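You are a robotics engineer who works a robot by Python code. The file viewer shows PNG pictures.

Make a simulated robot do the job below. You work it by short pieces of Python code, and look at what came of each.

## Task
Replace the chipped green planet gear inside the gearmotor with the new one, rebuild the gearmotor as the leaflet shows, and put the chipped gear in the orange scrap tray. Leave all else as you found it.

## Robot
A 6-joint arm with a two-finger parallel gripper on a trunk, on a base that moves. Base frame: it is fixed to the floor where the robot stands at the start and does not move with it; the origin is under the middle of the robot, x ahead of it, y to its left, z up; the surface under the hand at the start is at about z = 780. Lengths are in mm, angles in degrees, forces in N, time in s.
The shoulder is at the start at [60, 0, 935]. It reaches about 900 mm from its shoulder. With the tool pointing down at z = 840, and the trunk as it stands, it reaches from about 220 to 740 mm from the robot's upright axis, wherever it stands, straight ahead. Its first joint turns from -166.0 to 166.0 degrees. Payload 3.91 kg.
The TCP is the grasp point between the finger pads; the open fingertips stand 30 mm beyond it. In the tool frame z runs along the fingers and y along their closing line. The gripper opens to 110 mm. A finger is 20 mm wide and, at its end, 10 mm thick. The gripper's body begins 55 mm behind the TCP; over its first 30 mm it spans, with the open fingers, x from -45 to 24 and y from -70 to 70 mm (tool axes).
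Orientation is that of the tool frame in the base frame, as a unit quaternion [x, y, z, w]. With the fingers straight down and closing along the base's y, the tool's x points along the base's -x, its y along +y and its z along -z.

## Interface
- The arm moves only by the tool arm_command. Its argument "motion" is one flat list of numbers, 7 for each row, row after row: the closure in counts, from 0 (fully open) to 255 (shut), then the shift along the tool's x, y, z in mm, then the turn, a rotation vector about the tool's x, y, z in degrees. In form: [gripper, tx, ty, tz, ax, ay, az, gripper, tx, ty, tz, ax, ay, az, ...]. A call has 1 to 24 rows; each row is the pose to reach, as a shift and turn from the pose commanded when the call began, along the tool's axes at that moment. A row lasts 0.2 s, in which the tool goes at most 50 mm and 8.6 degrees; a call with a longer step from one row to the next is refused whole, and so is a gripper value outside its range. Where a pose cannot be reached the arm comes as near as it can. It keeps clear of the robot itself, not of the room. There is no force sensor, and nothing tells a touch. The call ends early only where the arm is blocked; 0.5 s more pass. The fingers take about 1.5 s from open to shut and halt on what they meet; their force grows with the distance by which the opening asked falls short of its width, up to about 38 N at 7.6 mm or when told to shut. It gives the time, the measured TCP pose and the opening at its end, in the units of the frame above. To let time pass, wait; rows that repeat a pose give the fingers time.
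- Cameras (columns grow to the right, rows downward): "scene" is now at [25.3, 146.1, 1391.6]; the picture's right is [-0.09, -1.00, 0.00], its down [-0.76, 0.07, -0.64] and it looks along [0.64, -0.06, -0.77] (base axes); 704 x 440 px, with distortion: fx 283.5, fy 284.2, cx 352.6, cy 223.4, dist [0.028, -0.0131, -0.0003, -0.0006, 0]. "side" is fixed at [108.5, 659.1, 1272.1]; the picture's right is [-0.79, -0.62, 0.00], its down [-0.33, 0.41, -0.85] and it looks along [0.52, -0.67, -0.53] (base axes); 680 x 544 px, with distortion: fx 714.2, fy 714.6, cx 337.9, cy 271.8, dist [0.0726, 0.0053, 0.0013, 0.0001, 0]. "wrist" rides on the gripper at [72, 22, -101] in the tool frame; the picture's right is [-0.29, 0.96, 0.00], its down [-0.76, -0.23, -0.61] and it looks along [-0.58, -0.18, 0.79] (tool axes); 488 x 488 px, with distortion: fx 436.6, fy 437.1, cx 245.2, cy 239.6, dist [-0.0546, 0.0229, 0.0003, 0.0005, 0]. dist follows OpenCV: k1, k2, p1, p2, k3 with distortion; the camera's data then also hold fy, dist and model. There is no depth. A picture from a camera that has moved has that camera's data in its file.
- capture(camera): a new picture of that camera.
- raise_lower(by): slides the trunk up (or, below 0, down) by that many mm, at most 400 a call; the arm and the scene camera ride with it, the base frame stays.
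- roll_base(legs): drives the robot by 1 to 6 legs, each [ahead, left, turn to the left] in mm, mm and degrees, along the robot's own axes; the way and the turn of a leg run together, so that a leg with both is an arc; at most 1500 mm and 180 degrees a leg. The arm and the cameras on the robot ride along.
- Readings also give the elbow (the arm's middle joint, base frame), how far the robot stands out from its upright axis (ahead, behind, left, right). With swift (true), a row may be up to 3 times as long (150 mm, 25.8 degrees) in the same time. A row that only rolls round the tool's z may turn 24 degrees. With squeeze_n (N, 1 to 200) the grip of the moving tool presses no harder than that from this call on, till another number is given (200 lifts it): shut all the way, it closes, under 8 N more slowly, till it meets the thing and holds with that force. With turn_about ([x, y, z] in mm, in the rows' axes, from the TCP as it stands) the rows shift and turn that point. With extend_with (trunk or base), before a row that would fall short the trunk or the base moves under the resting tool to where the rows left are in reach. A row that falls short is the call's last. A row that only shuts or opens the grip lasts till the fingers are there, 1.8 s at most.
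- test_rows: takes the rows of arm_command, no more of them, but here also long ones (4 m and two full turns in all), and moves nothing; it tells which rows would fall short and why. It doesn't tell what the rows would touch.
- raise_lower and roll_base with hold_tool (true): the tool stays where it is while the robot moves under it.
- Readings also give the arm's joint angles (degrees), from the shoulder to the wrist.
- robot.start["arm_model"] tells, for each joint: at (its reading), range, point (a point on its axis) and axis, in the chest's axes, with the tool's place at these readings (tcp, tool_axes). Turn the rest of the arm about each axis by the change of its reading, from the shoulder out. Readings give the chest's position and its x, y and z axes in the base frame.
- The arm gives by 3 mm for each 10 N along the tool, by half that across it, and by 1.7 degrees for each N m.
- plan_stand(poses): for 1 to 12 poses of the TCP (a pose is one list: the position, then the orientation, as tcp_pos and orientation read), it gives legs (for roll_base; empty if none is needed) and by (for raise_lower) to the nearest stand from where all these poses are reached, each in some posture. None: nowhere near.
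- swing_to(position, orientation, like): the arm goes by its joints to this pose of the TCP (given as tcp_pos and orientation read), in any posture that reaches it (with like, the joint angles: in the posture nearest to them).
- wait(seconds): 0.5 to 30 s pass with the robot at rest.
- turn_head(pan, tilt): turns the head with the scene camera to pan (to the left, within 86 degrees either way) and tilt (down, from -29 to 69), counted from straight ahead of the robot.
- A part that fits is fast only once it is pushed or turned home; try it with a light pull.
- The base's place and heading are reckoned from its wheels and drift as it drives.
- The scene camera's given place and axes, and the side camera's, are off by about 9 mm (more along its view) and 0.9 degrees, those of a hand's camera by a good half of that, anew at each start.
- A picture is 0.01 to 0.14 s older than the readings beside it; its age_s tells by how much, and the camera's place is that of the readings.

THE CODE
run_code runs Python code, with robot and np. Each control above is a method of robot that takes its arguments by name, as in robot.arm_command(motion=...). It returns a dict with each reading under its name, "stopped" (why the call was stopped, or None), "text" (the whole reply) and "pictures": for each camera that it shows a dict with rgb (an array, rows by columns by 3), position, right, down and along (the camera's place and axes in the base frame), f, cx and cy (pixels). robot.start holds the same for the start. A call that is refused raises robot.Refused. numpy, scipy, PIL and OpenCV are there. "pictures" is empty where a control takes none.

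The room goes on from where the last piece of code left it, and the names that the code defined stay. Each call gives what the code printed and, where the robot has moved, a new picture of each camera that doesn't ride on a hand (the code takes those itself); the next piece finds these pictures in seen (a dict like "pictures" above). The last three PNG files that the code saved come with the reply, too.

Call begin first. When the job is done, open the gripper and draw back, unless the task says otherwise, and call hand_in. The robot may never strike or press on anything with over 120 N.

Request:
begin()

```text
The code runs in /workdir/runs/start0.
time: 0.0
tcp_pos: [387.4, 87.9, 1049.1]
orientation: [0.0, 1.0, 0.0, 0.0]
gripper_width: 110.1
joint angles: [-15.0, 5.5, 0.0, 87.3, 0.0, 87.2, 15.0]
elbow: [65.4, 1.3, 1301.2]
trunk travel left (down, up): [-375.0, 215.0]
robot x, y, heading: [1.4, 0.3, 0.1]
stands out: [435.0, 296.0, 296.0, 296.0]
chest position: [-0.5, 0.5, 936.1]
chest axes: [[1.0, 0.0, -0.0002], [0.0, 1.0, -0.0006], [0.0002, 0.0006, 1.0]]
head pan, tilt: [-5.1, 49.9]
at 0 s; pictures: scene, side
```

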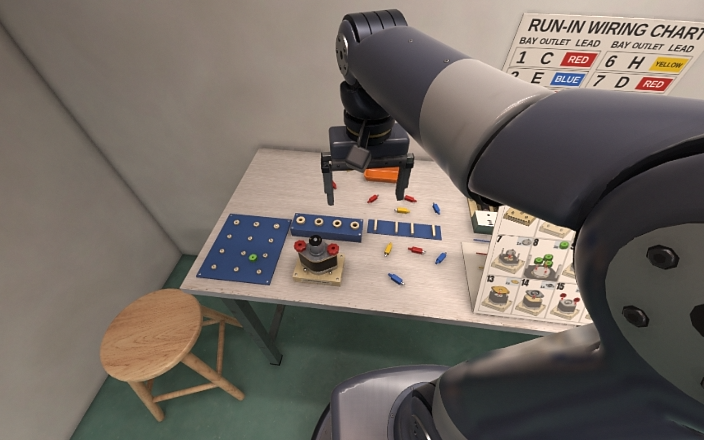

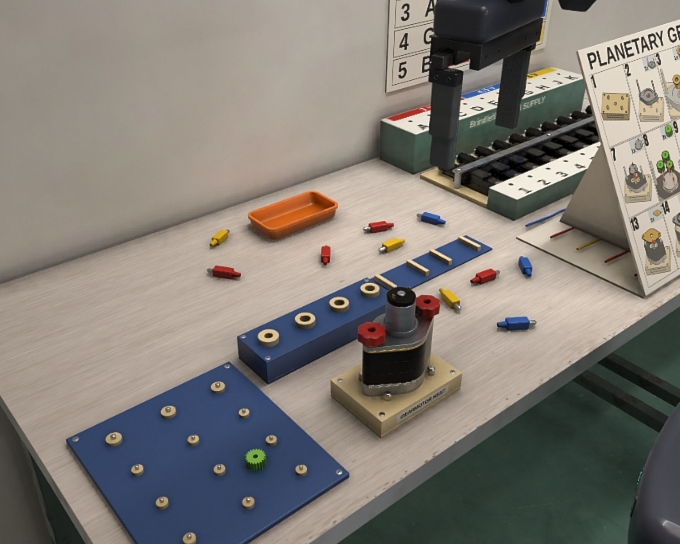

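```python
import pprint, os
from PIL import Image
s=robot.start
print({k:v for k,v in s.items() if k!='pictures'})
for k,v in s['pictures'].items(): print(k,{a:b for a,b in v.items() if a!='rgb'})
r=robot.capture(camera='wrist')
print(r['text'])
p=r['pictures']['wrist']
print({a:b for a,b in p.items() if a!='rgb'})
Image.fromarray(p['rgb']).save('w.png')
print(os.getcwd(), os.listdir('.'))
```

```text
{'stopped': None, 'text': 'time: 0.0\ntcp_pos: [387.4, 87.9, 1049.1]\norientation: [0.0, 1.0, 0.0, 0.0]\ngripper_width: 110.1\njoint angles: [-15.0, 5.5, 0.0, 87.3, 0.0, 87.2, 15.0]\nelbow: [65.4, 1.3, 1301.2]\ntrunk travel left (down, up): [-375.0, 215.0]\nrobot x, y, heading: [1.4, 0.3, 0.1]\nstands out: [435.0, 296.0, 296.0, 296.0]\nchest position: [-0.5, 0.5, 936.1]\nchest axes: [[1.0, 0.0, -0.0002], [0.0, 1.0, -0.0006], [0.0002, 0.0006, 1.0]]\nhead pan, tilt: [-5.1, 49.9]', 'time': 0.0, 'tcp_pos': [387.4, 87.9, 1049.1], 'orientation': [0.0, 1.0, 0.0, 0.0], 'gripper_width': 110.1, 'joint angles': [-15.0, 5.5, 0.0, 87.3, 0.0, 87.2, 15.0], 'elbow': [65.4, 1.3, 1301.2], 'trunk travel left (down, up)': [-375.0, 215.0], 'robot x, y, heading': [1.4, 0.3, 0.1], 'stands out': [435.0, 296.0, 296.0, 296.0], 'chest position': [-0.5, 0.5, 936.1], 'chest axes': [[1.0, 0.0, -0.0002], [0.0, 1.0, -0.0006], [0.0002, 0.0006, 1.0]], 'head pan, tilt': [-5.1, 49.9], 'arm_model': {'at': [-14.99, 5.53, 0.0, 87.25, 0.0, 87.22, 14.99], 'range': [[-164.0, 164.0], [-84.0, 118.0], [0.0, 0.0], [2.0, 152.0], [-164.0, 164.0], [-115.0, 115.0], [-172.0, 172.0]], 'point': [[59.8, -0.5, -165.5], [59.8, -0.5, 0.2], [69.9, 2.1, 108.9], [64.7, 0.6, 365.4], [167.1, 28.0, 330.2], [387.5, 87.0, 319.2], [387.5, 87.1, 249.2]], 'axis': [[0.0002, 0.0006, -1.0], [-0.2586, 0.966, 0.0005], [0.0, 0.0, 0.0], [-0.2586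, 0.966, 0.0005], [0.9648, 0.2584, -0.0482], [-0.2586, 0.966, 0.0005], [0.0002, 0.0005, -1.0]], 'slides': [False, False, False, False, False, False, False], 'tcp': [387.5, 87.1, 114.2], 'tool_axes': [[-1.0, 0.0, -0.0002], [0.0, 1.0, 0.0005], [0.0002, 0.0005, -1.0]]}}
scene {'position': array([  25.3,  146.1, 1391.6]), 'right': array([-8.820e-02, -9.961e-01,  6.000e-04]), 'down': array([-0.762 ,  0.0671, -0.6441]), 'along': array([ 0.6415, -0.0573, -0.765 ]), 'f': 283.5, 'cx': 352.6, 'cy': 223.4, 'fy': 284.2, 'dist': array([ 0.028 , -0.0131, -0.0003, -0.0006,  0.    ]), 'model': 'radial', 'age_s': 0.043}
wrist {'position': array([ 317.4,  110.6, 1149.1]), 'right': array([ 0.29  ,  0.9571, -0.0015]), 'down': array([ 0.7601, -0.2294,  0.6079]), 'along': array([ 0.5814, -0.1774, -0.794 ]), 'f': 436.6, 'cx': 245.2, 'cy': 239.6, 'fy': 437.1, 'dist': array([-0.0546,  0.0229,  0.0003,  0.0005,  0.    ]), 'model': 'radial', 'age_s': 0.035}
side {'position': array([ 108.5,  659.1, 1272.1]), 'right': array([-0.7866, -0.6175,  0.    ]), 'down': array([-0.3255,  0.4146, -0.8498]), 'along': array([ 0.5247, -0.6685, -0.5271]), 'f': 714.2, 'cx': 337.9, 'cy': 271.8, 'fy': 714.6, 'dist': array([0.0726, 0.0053, 0.0013, 0.0001, 0.    ]), 'model': 'radial', 'age_s': 0.103}
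taken
{'position': array([ 317.4,  110.6, 1149.1]), 'right': array([ 0.29  ,  0.9571, -0.0015]), 'down': array([ 0.7601, -0.2294,  0.6079]), 'along': array([ 0.5814, -0.1774, -0.794 ]), 'f': 436.6, 'cx': 245.2, 'cy': 239.6, 'fy': 437.1, 'dist': array([-0.0546,  0.0229,  0.0003,  0.0005,  0.    ]), 'model': 'radial', 'age_s': 0.035}
/workdir/runs/start0 ['now.json', '.link', '.new', '.mark', 'w.png', '.shown', 'printed.txt', 'pics']
at 0 s; pictures: w.png
```

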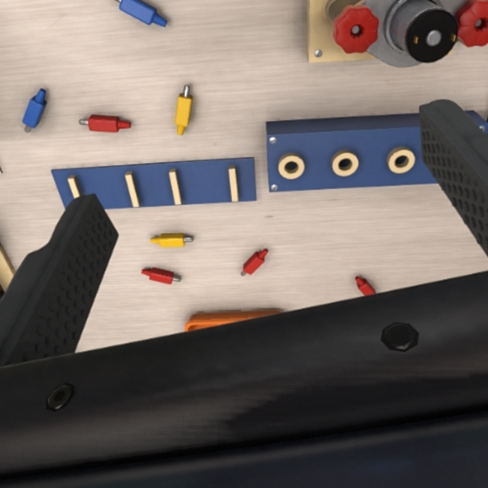

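```python
import cv2, time
from scipy.spatial.transform import Rotation as Rot
from PIL import Image, ImageDraw
np.set_printoptions(precision=2,suppress=True,linewidth=150)
def Kof(p): return np.array([[p['f'],0,p['cx']],[0,p.get('fy',p['f']),p['cy']],[0,0,1.]])
def Rof(p): return np.array([p['right'],p['down'],p['along']],float)
def ray(p,u,v):
    x=cv2.undistortPoints(np.array([[[u,v]]],float),Kof(p),np.array(p['dist'],float))[0,0]
    d=Rof(p).T@np.array([x[0],x[1],1.]); return np.array(p['position'],float),d/np.linalg.norm(d)
def onz(p,u,v,z):
    o,d=ray(p,u,v); return o+d*(z-o[2])/d[2]
def proj(p,P):
    P=np.atleast_2d(np.array(P,float)); c=(P-np.array(p['position']))@Rof(p).T
    uv,_=cv2.projectPoints(c.reshape(-1,1,3),np.zeros(3),np.zeros(3),Kof(p),np.array(p['dist'],float)); return uv.reshape(-1,2)
def tri(obs):
    A=np.zeros((3,3));b=np.zeros(3)
    for p,u,v in obs:
        o,d=ray(p,u,v);M=np.eye(3)-np.outer(d,d);A+=M;b+=M@o
    P=np.linalg.solve(A,b)
    return P,[np.round(proj(p,P)[0]-[u,v],1) for p,u,v in obs]
def save(img,name,box=None,k=1):
    if isinstance(img,dict): img=img['rgb']
    im=Image.fromarray(np.asarray(img,np.uint8))
    if box: im=im.crop(box)
    if k!=1: im=im.resize((int(im.width*k),int(im.height*k)),Image.BICUBIC)
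    im.save(name)
sc=s['pictures']['scene']; sd=s['pictures']['side']
print('motor top',tri([(sc,316,240),(sd,401,294)]))
print('new gear',tri([(sc,253,257),(sd,256,455)]))
print('leaflet low left',tri([(sc,474,313),(sd,645,295)]))
print('blue plate corner',tri([(sc,270,285),(sd,349,475)]))
print('tray',onz(sd,293,213,790))
r=robot.turn_head(pan=-45,tilt=45)
print(r['text'])
```

```text
motor top (array([398.3 , 191.88, 905.75]), [array([-0.1, -1.7]), array([2.7, 3.1])])
new gear (array([433.91, 354.13, 809.35]), [array([-0.1, -1.8]), array([3.3, 3.9])])
leaflet low left (array([ 261.16, -144.47,  784.28]), [array([-0.5, -2.9]), array([4.4, 3.2])])
blue plate corner (array([365.13, 310.12, 792.02]), [array([-0. , -2.5]), array([4.7, 5.2])])
tray [742.12 -40.85 790.  ]
time: 1.5
tcp_pos: [387.3, 87.5, 1048.7]
orientation: [0.0, 1.0, -0.001, 0.0]
gripper_width: 110.1
joint angles: [-15.0, 5.5, 0.0, 87.3, 0.0, 87.2, 15.0]
elbow: [65.4, 1.3, 1301.2]
trunk travel left (down, up): [-375.0, 215.0]
robot x, y, heading: [1.4, 0.3, 0.1]
stands out: [435.0, 296.0, 296.0, 296.0]
chest position: [-0.5, 0.5, 936.1]
chest axes: [[1.0, 0.0, -0.0002], [0.0, 1.0, -0.0006], [0.0002, 0.0006, 1.0]]
head pan, tilt: [-45.1, 45.1]
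at 1 s; pictures: scene, side
```

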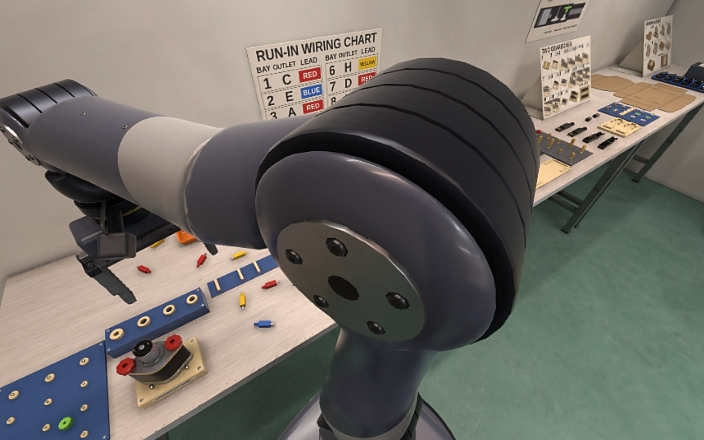

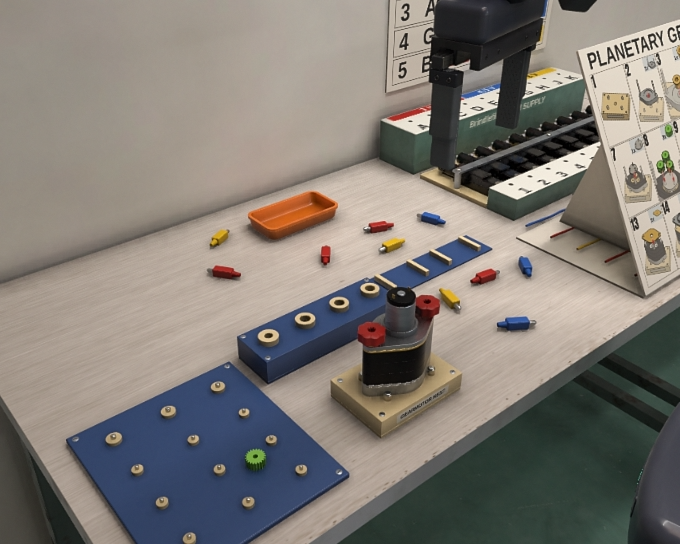

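```python
r=robot.turn_head(pan=-5,tilt=50)
BL=onz(sd,645,295,783); print(BL, onz(sc,474,313,783), onz(sc,578,326,783))
print('edge',onz(sc,180,289,780),onz(sc,560,332,780), onz(sc,260,148,780))
o,d=ray(sd,577,52)
for t in range(750,1000,25): print(t,o+d*t, proj(sc,o+d*t))
save(sc,'a.png',(440,170,620,340),5)
save(sd,'b.png',(300,260,480,450),5)
```

```text
[ 267.93 -150.55  783.  ] [ 255.17 -143.77  783.  ] [ 209.11 -353.36  783.  ]
edge [374.04 520.21 780.  ] [ 201.1  -310.55  780.  ] [920.56 401.56 780.  ]
750 [ 357.48  -23.97 1087.93] [[439.99 180.22]]
775 [ 365.78  -46.74 1081.8 ] [[451.3  178.85]]
800 [ 374.08  -69.51 1075.66] [[462.09 177.55]]
825 [ 382.38  -92.28 1069.52] [[472.4 176.3]]
850 [ 390.68 -115.05 1063.38] [[482.26 175.11]]
875 [ 398.98 -137.82 1057.24] [[491.69 173.97]]
900 [ 407.28 -160.59 1051.1 ] [[500.73 172.87]]
925 [ 415.58 -183.36 1044.96] [[509.41 171.82]]
950 [ 423.88 -206.13 1038.82] [[517.73 170.81]]
975 [ 432.18 -228.9  1032.68] [[525.72 169.84]]
at 3 s; pictures: scene, side, a.png, b.png
```

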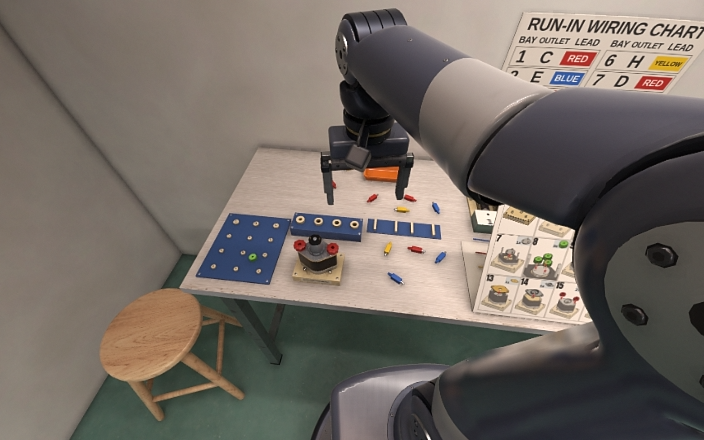

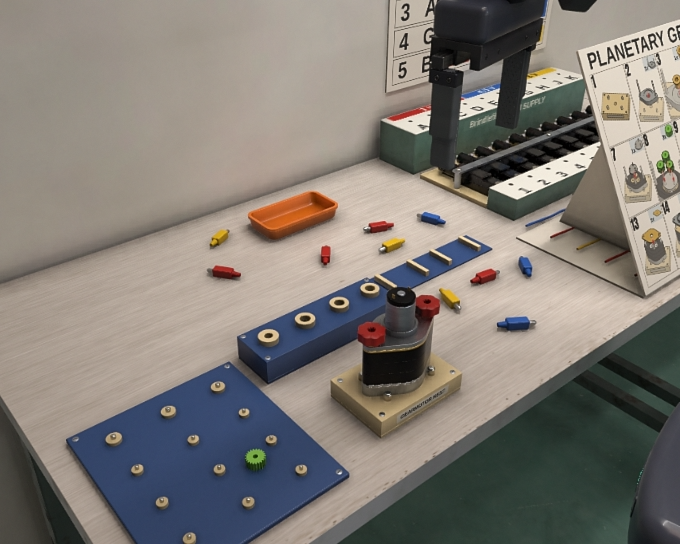

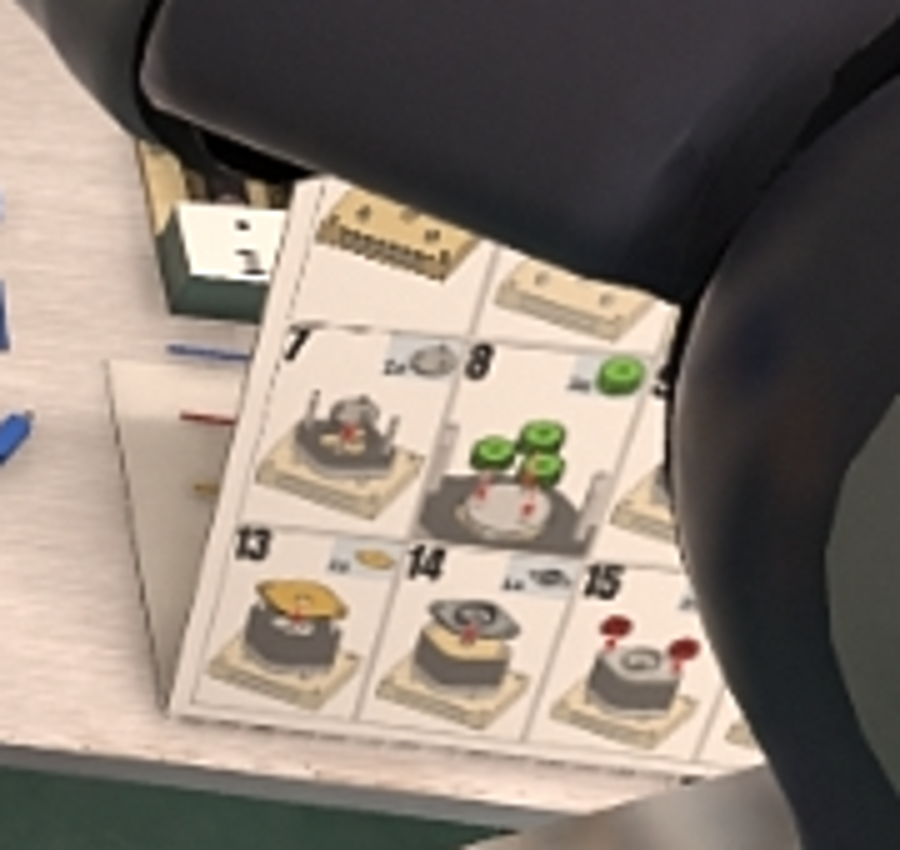

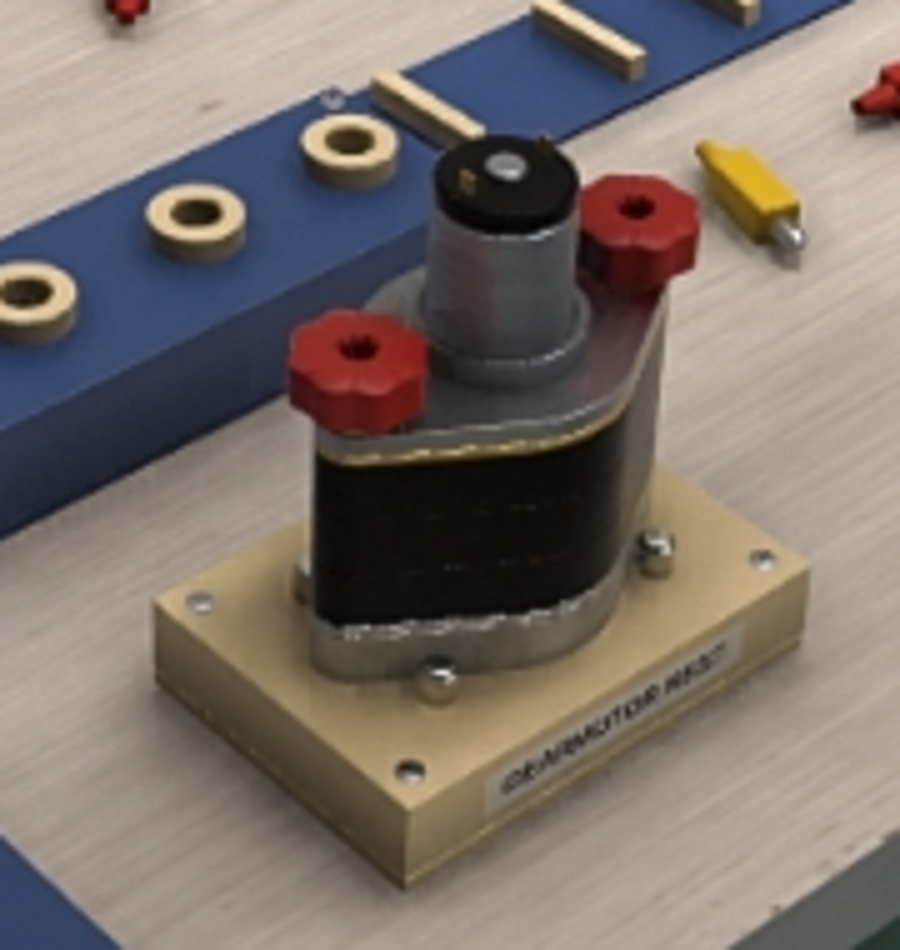

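```python
ST={'pos':np.array(r['tcp_pos']),'R':Rot.from_quat(r['orientation']),'g':0,'last':r}
def upd(r):
    ST['last']=r
    return r
def meas():
    r=ST['last']; return np.array(r['tcp_pos']),Rot.from_quat(r['orientation'])
RD=Rot.from_quat([0,1,0,0])
def down(yaw=0,tilt=0):
    # tilt>0: fingers lean toward the (yawed) +x
    return Rot.from_euler('z',yaw,degrees=True)*Rot.from_euler('y',-tilt,degrees=True)*RD
def yawof(R):
    x=-R.apply([1,0,0]); return np.degrees(np.arctan2(x[1],x[0]))
def mkrows(way,step=40,astep=8,g=None):
    p0,R0=ST['pos'],ST['R']; rows=[]; pa,Ra=p0,R0
    g=ST['g'] if g is None else g
    for pb,Rb in way:
        pb=np.array(pb,float); rv=(Ra.inv()*Rb).as_rotvec()
        n=max(1,int(np.ceil(max(np.linalg.norm(pb-pa)/step,np.degrees(np.linalg.norm(rv))/astep)-1e-6)))
        for i in range(1,n+1):
            rows.append((pa+(pb-pa)*i/n,Ra*Rot.from_rotvec(rv*i/n),g))
        pa,Ra=pb,Rb
    return rows
def flat(rows):
    p0,R0=ST['pos'],ST['R']; m=[]
    for p,R,g in rows:
        m+= [float(g)]+[float(x) for x in R0.inv().apply(p-p0)]+[float(x) for x in (R0.inv()*R).as_rotvec(degrees=True)]
    return m
def runrows(rows,**kw):
    for i in range(0,len(rows),24):
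        ch=rows[i:i+24]
        r=upd(robot.arm_command(motion=flat(ch),**kw))
        ST['pos'],ST['R'],ST['g']=ch[-1]
        if r['stopped']:
            print('STOPPED',r['stopped'],r['text']); ST['pos'],ST['R']=meas(); raise RuntimeError('stopped')
    return r
def rep():
    p,R=meas(); r=ST['last']
    print('t',r['time'],'meas',p,'err',p-ST['pos'],'rot err',(R*ST['R'].inv()).as_rotvec(degrees=True),'yaw %.1f'%yawof(R),'w',r['gripper_width'])
def go(pos=None,R=None,step=40,astep=8,g=None,quiet=False,**kw):
    pos=ST['pos'] if pos is None else pos; R=ST['R'] if R is None else R
    r=runrows(mkrows([(pos,R)],step,astep,g),**kw)
    if not quiet: rep()
    return r
def test(way):
    rows=[(np.array(p,float),R,ST['g']) for p,R in way]
    print(robot.test_rows(motion=flat(rows))['text'])
PICS={}
def cap(name,cam='wrist'):
    p=robot.capture(camera=cam)['pictures'][cam]; p=dict(p); p['tcp'],p['tR']=meas(); p['cpos'],p['cR']=ST['pos'].copy(),ST['R']; PICS[name]=p; return p
CAMP=np.array([72,22,-101.])
def lookpose(T,dist,R,u=244,v=130):
    # TCP place so that T shows at pixel u,v at that distance
    Rc=np.array([[-0.29,0.957,0.0],[-0.76,-0.23,-0.608],[-0.581,-0.177,0.794]])
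    d=Rc.T@np.array([(u-245.2)/436.6,(v-239.6)/437.1,1]); d/=np.linalg.norm(d)
    return np.array(T)-R.apply(CAMP+d*dist)
LB=np.array([262,-147,783.]); LU=np.array([152,-33,263.]); LU/=np.linalg.norm(LU); LR=np.array([-0.208,-0.978,0]); LN=np.cross(LR,LU)
print(LN)
for a in (100,240,380):
    T=LB+LR*a+LU*150
    R=down(-5,15); P=lookpose(T,330,R); print(P,(P-LB)@LN); test([(P,R)])
```

```text
[-0.84  0.18  0.51]
[ 214.47 -235.02 1093.59] 182.33599017604234
would fall short: row 1 (row 1: the arm would meet the robot's body; short by 147.0 mm and 6.0 degrees; another posture of the arm reaches the last pose; with extend_with the robot looks for a place from which the rows are in reach)
[ 185.35 -371.94 1093.59] 182.3359901760423
every row is in reach
[ 156.23 -508.86 1093.59] 182.33599017604232
every row is in reach
at 3 s; pictures: scene, side
```

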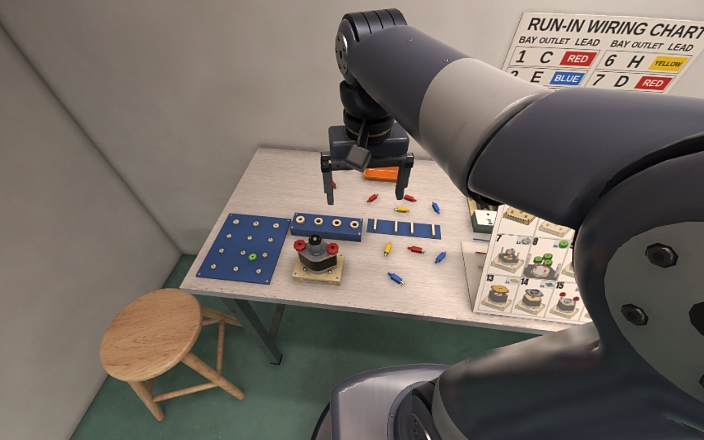

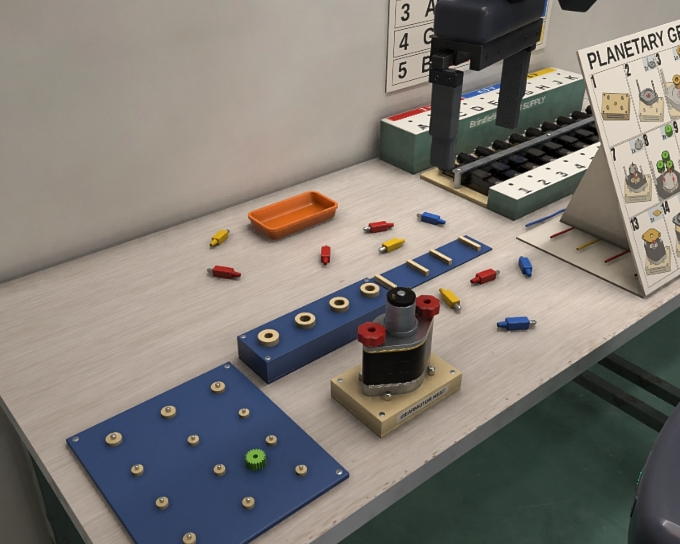

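```python
R=down(-12,15); T=LB+LR*230+LU*150; P=lookpose(T,330,R)
way=[([390,60,1140],down(0)),([340,-180,1150],down(-12,5)),([240,-340,1140],R),(P,R)]
test(way)
runrows(mkrows(way)); rep()
p=cap('L1'); save(p['rgb'][::-1,::-1],'a.png',None,2)
```

```text
every row is in reach
t 6.8 meas [ 192.9 -350.8 1094.2] err [ 1.55 -0.8   0.61] rot err [0.16 0.08 0.32] yaw -11.7 w 110.1
at 7 s; pictures: scene, side, a.png
```

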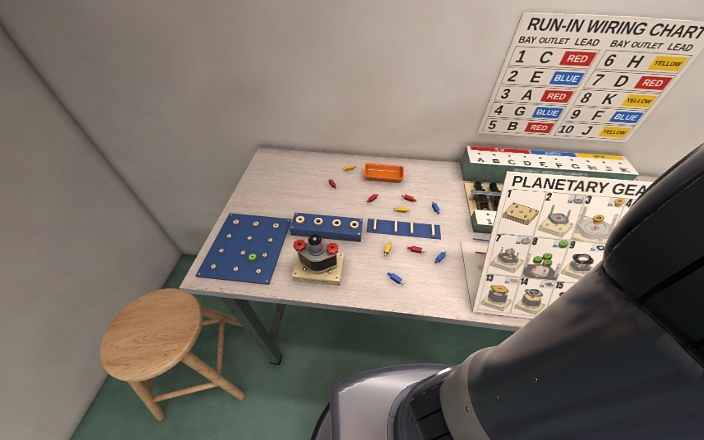

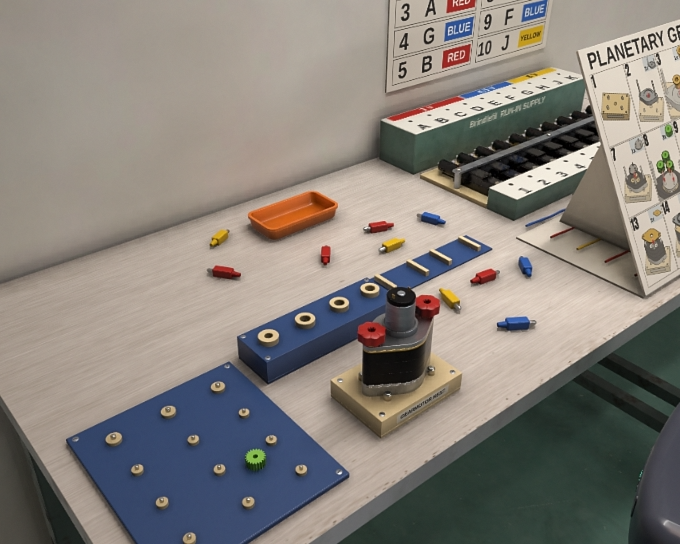

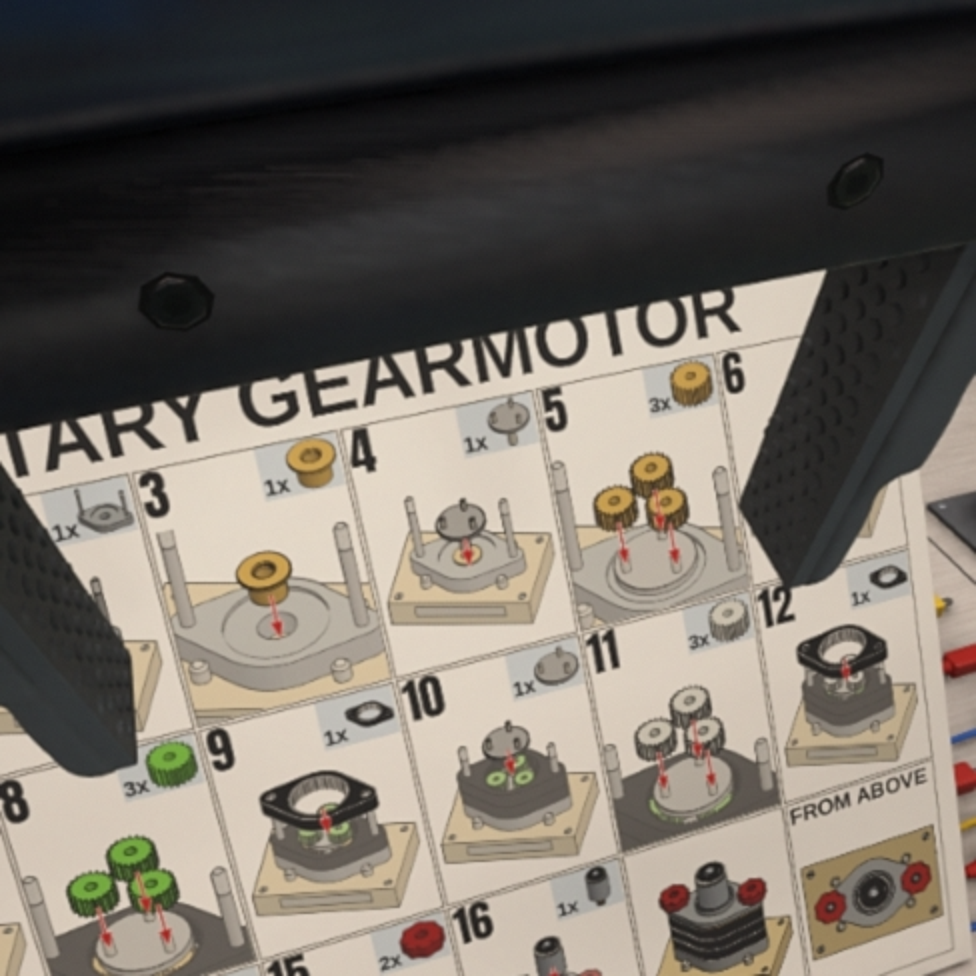

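```python
def rectL(p,a0,a1,b0,b1,k=4):
    A,B=np.meshgrid(np.arange(a0,a1,1/k),np.arange(b1,b0,-1/k))
    P=LB+A[...,None]*LR+B[...,None]*LU
    uv=proj(p,P.reshape(-1,3)).reshape(A.shape+(2,)).astype(np.float32)
    return cv2.remap(p['rgb'],uv[...,0],uv[...,1],cv2.INTER_CUBIC)
R=down(-12,15)
for nm,(a,b) in {'a':(300,60),'b':(200,60),'c':(300,160)}.items():
    P=lookpose(LB+LR*a+LU*b,235,R); print(P,(P-LB)@LN); test([(P,R)])
```

```text
[ 185.69 -431.64  941.16] 93.77259257089221
every row is in reach
[ 206.49 -333.84  941.16] 93.77259257089219
every row is in reach
[ 235.44 -442.44 1027.23] 93.77259257089223
every row is in reach
at 7 s; pictures: scene, side
```

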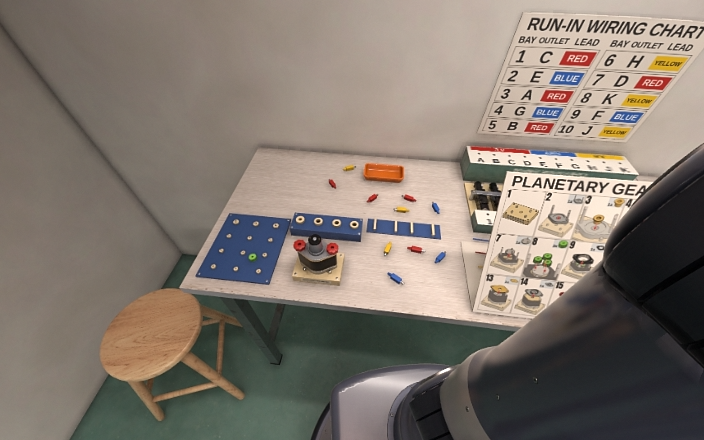

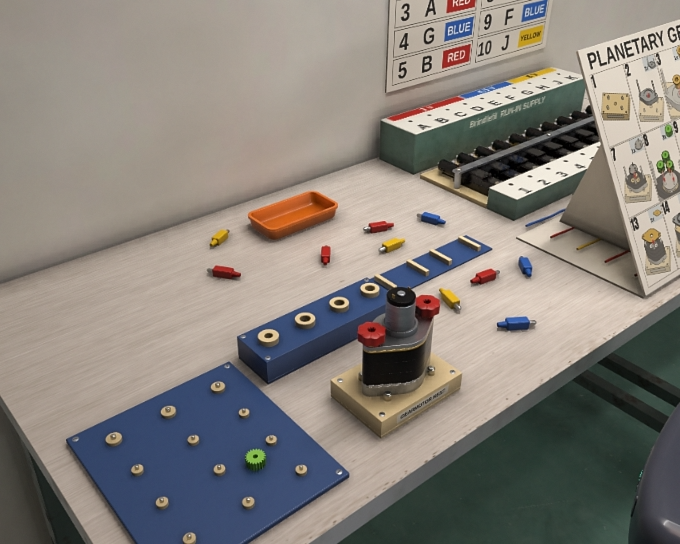

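```python
R=down(-12,15)
for nm,(a,b) in [('c',(285,140)),('a',(300,50)),('b',(190,50))]:
    P=lookpose(LB+LR*a+LU*b,235,R,v=120); go(P,R)
    p=cap('L'+nm); save(rectL(p,a-120,a+120,b-75,b+85,4.5),nm+'.png')
```

```text
t 8.4 meas [ 232.5 -427.2 1013.6] err [0.47 0.52 0.56] rot err [0.08 0.2  0.08] yaw -11.9 w 110.1
t 9.4 meas [ 184.  -431.4  935.1] err [-0.14  1.27 -0.47] rot err [0.17 0.07 0.21] yaw -11.8 w 110.1
t 10.5 meas [ 207.  -322.6  934.3] err [-0.02  2.49 -1.27] rot err [0.08 0.2  0.08] yaw -11.9 w 110.1
at 10 s; pictures: scene, side, c.png, a.png, b.png
```

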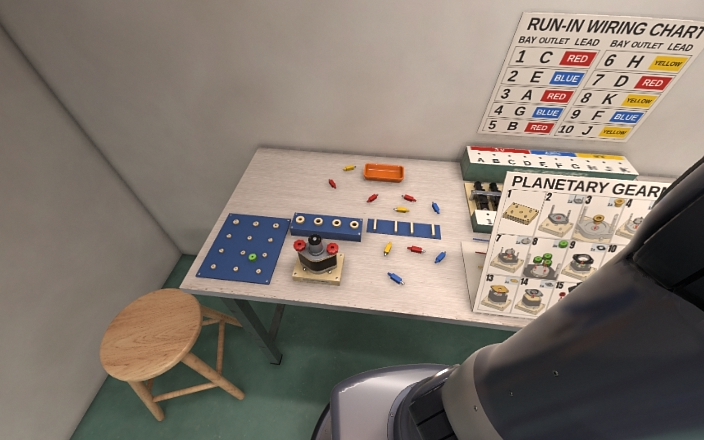

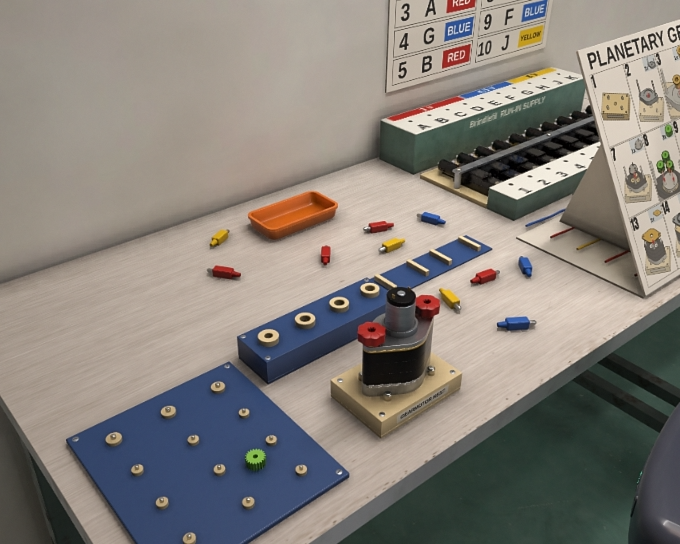

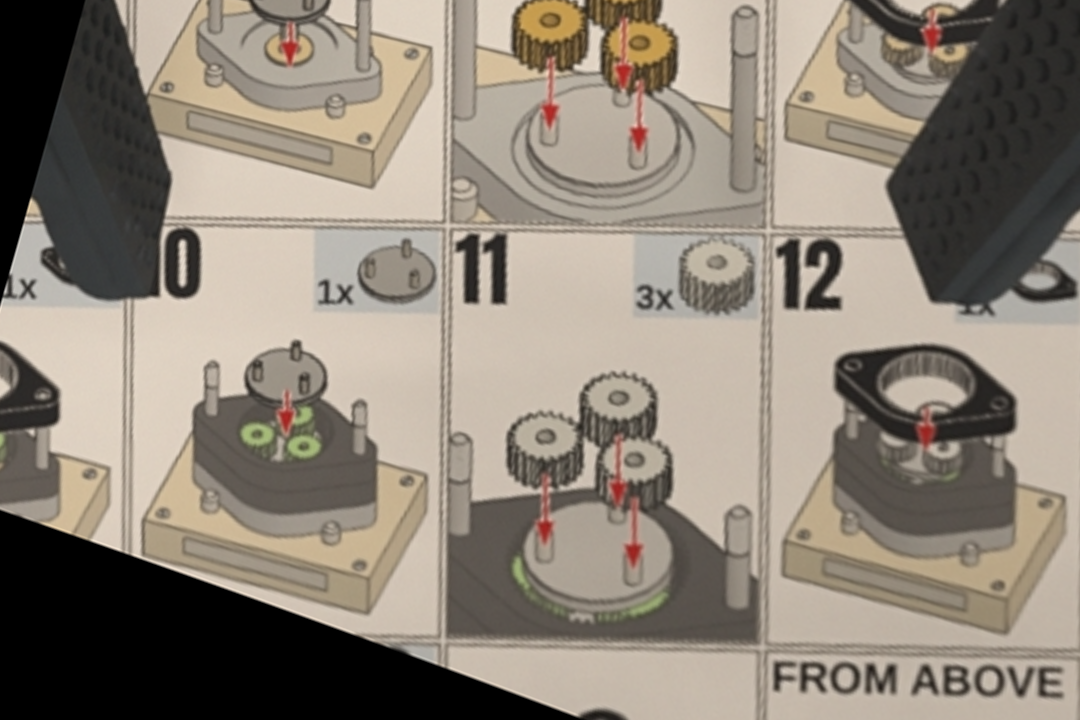

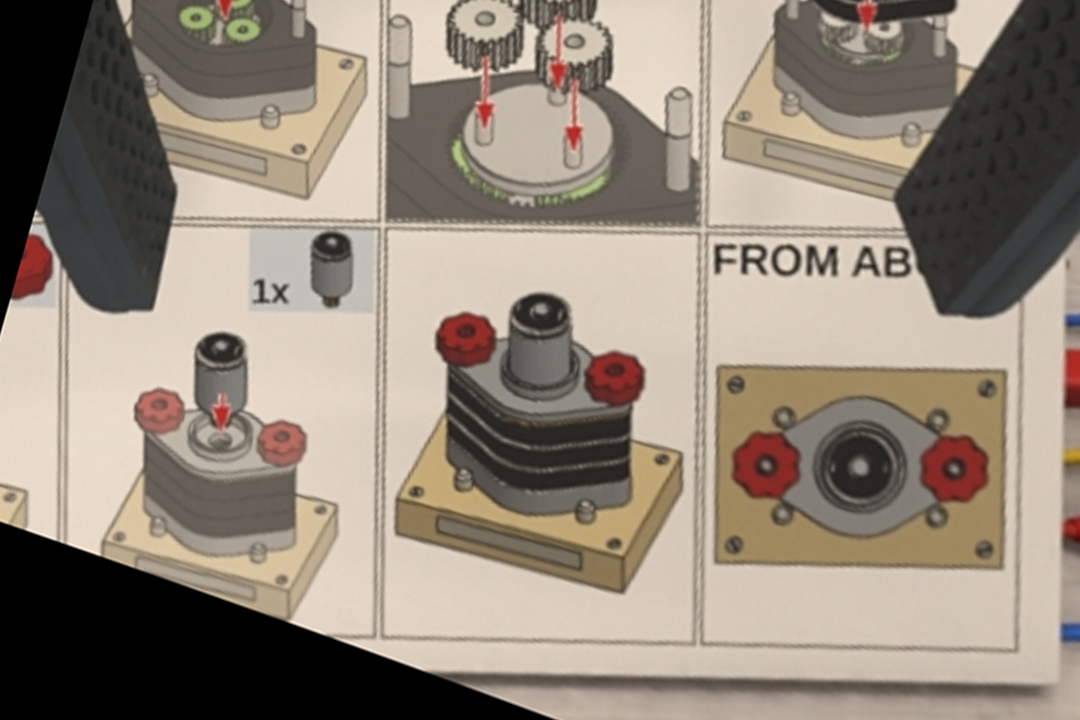

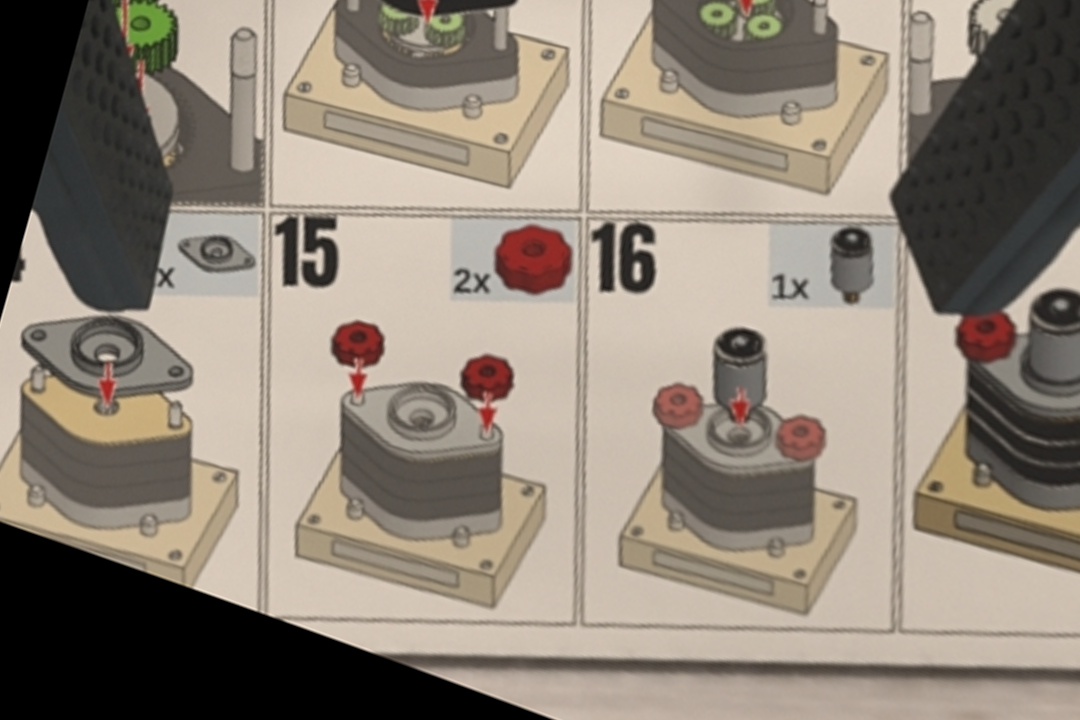

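```python
R=down(-35,10)
pl=[]
for nm,(a,b) in [('d',(85,50)),('e',(95,140)),('f',(170,140))]:
    P=lookpose(LB+LR*a+LU*b,235,R,v=120); print(P,(P-LB)@LN); pl.append((P,R))
test(pl)
R=down(-12,5)
pl=[]
for nm,(a,b) in [('d',(85,50)),('e',(95,140)),('f',(170,140))]:
    P=lookpose(LB+LR*a+LU*b,235,R,v=120); print(P,(P-LB)@LN); pl.append((P,R))
test(pl)
```

```text
[ 245.15 -213.25  938.83] 81.63999657314035
[ 287.84 -232.75 1016.3 ] 81.63999657314035
[ 272.24 -306.1  1016.3 ] 81.63999657314038
every row is in reach
[ 248.09 -226.49  941.23] 78.01386381044445
[ 290.78 -245.99 1018.7 ] 78.01386381044446
[ 275.18 -319.34 1018.7 ] 78.01386381044449
every row is in reach
at 10 s; pictures: scene, side
```

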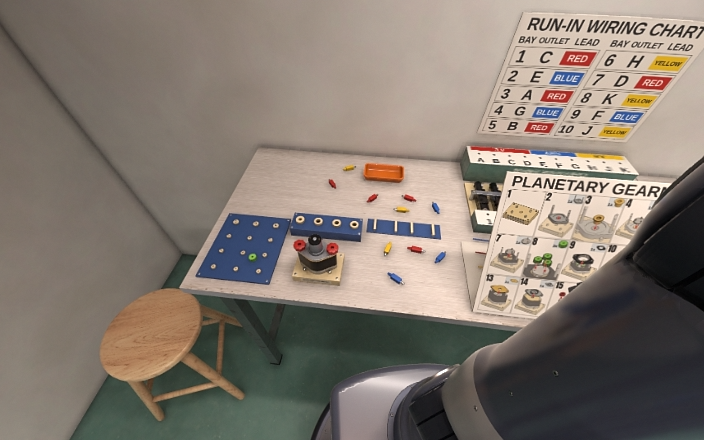

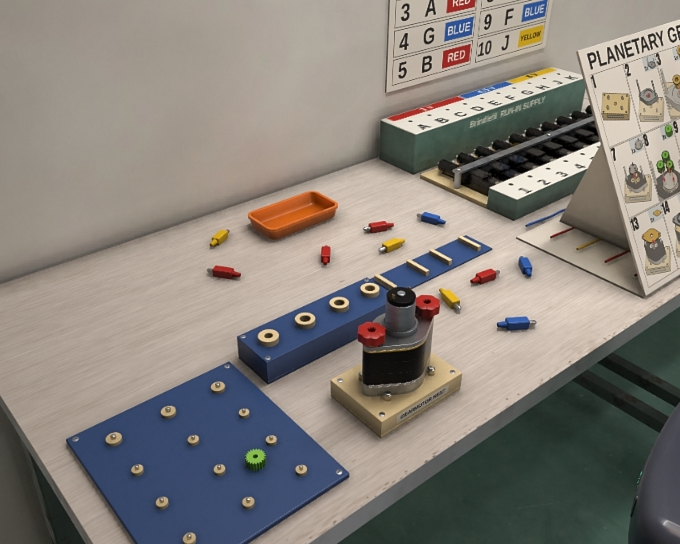

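```python
R=down(-20,10)
for nm,(a,b) in [('d',(85,50)),('e',(95,140)),('f',(170,140))]:
    P=lookpose(LB+LR*a+LU*b,240,R,v=120); test([(P,R)]); go(P,R)
    p=cap('L'+nm); save(rectL(p,a-110,a+110,b-65,b+85,4.5),nm+'.png')
```

```text
every row is in reach
t 12.3 meas [ 239.4 -218.5  944.2] err [1.42 0.33 1.12] rot err [ 0.12 -0.04  0.01] yaw -20.0 w 110.1
every row is in reach
t 13.4 meas [ 282.6 -238.2 1020.9] err [1.93 0.13 0.35] rot err [ 0.12 -0.04  0.01] yaw -20.0 w 110.1
every row is in reach
t 14.3 meas [ 266.9 -312.5 1019.8] err [ 1.83 -0.82 -0.75] rot err [ 0.22 -0.17  0.02] yaw -20.0 w 110.1
at 14 s; pictures: scene, side, d.png, e.png, f.png
```

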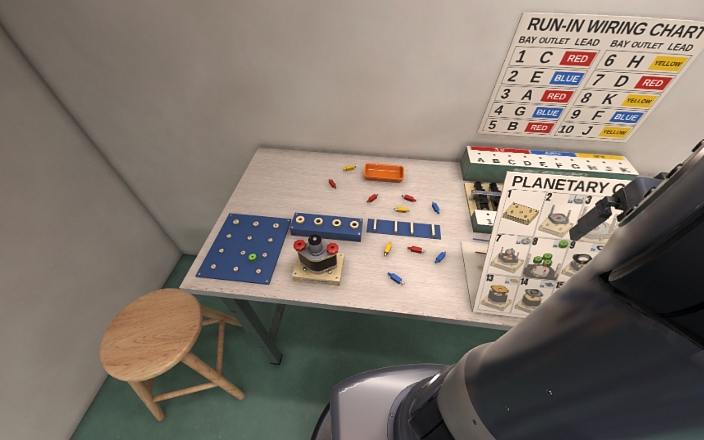

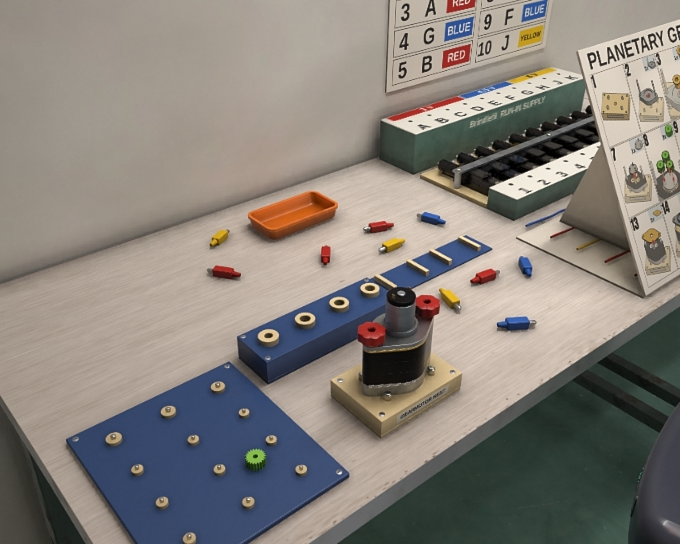

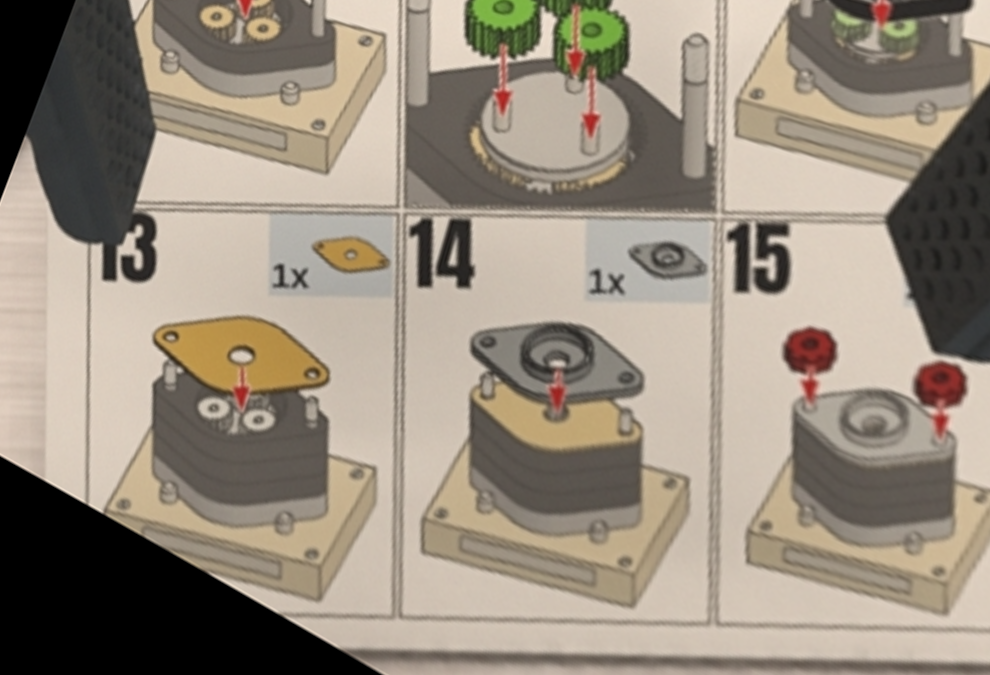

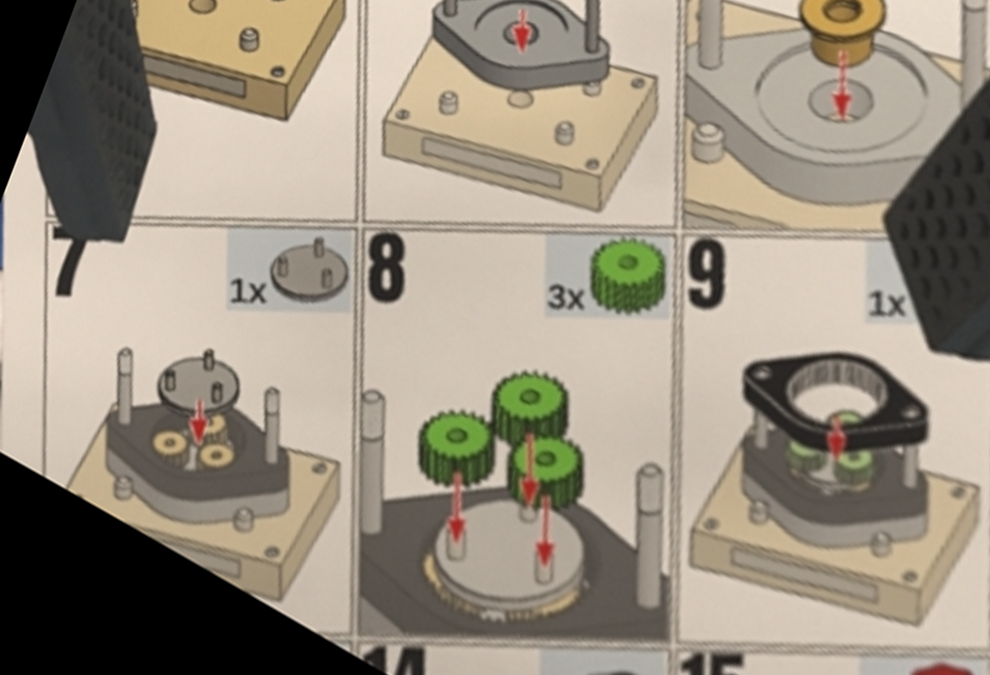

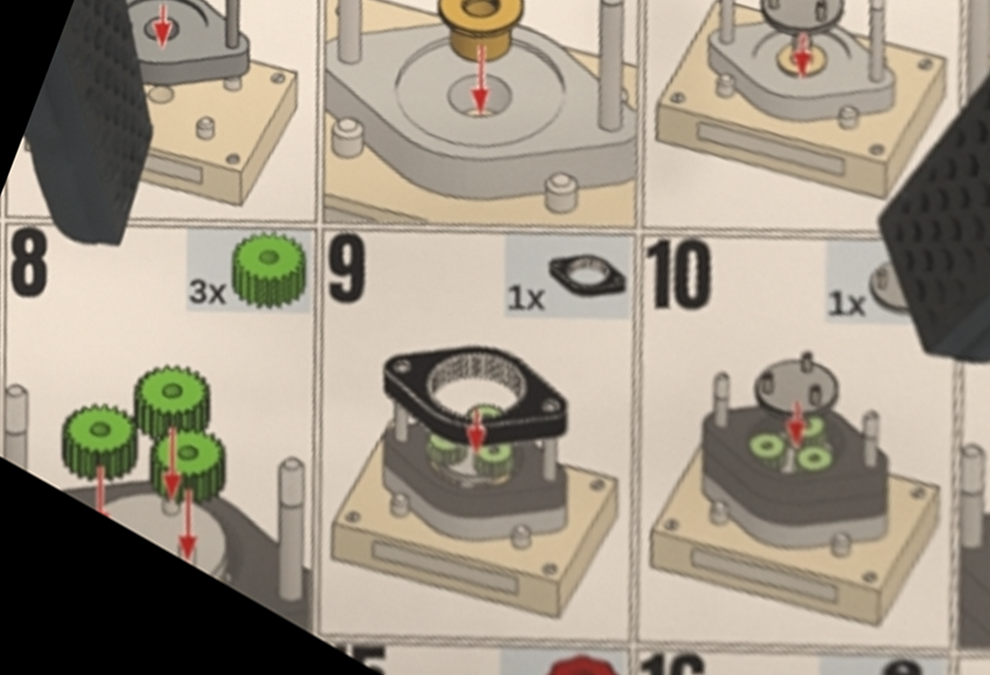

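```python
for k,p in PICS.items():
    print(k,p['tR'].inv().apply(p['position']-p['tcp']),Rot.from_matrix(p['tR'].inv().as_matrix()@Rof(p).T).as_rotvec(degrees=True))
way=[([270,-310,1140],down(-12,5)),([340,-160,1150],down(-12,0)),([380,60,1140],down(-12)),([390,180,1030],down(-12))]
test(way); runrows(mkrows(way)); rep()
p=cap('S0'); save(p['rgb'][::-1,::-1],'a.png',None,2)
```

```text
L1 [  71.77   23.42 -100.05] [-25.9  -34.7  102.64]
Lc [  70.26   23.1  -100.86] [-25.85 -34.6  102.5 ]
La [  71.78   21.   -100.36] [-25.81 -34.65 102.52]
Lb [  71.3    21.54 -101.24] [-25.77 -34.8  102.45]
Ld [  71.67   21.72 -100.11] [-25.84 -34.74 102.48]
Le [  70.65   21.84 -100.64] [-25.67 -34.61 102.57]
Lf [  71.69   23.55 -100.71] [-25.75 -34.74 102.47]
every row is in reach
t 19.2 meas [ 392.5  179.8 1030.1] err [ 2.5 -0.2  0.1] rot err [ 0.08 -0.35 -0.17] yaw -12.2 w 110.1
at 19 s; pictures: scene, side, a.png
```

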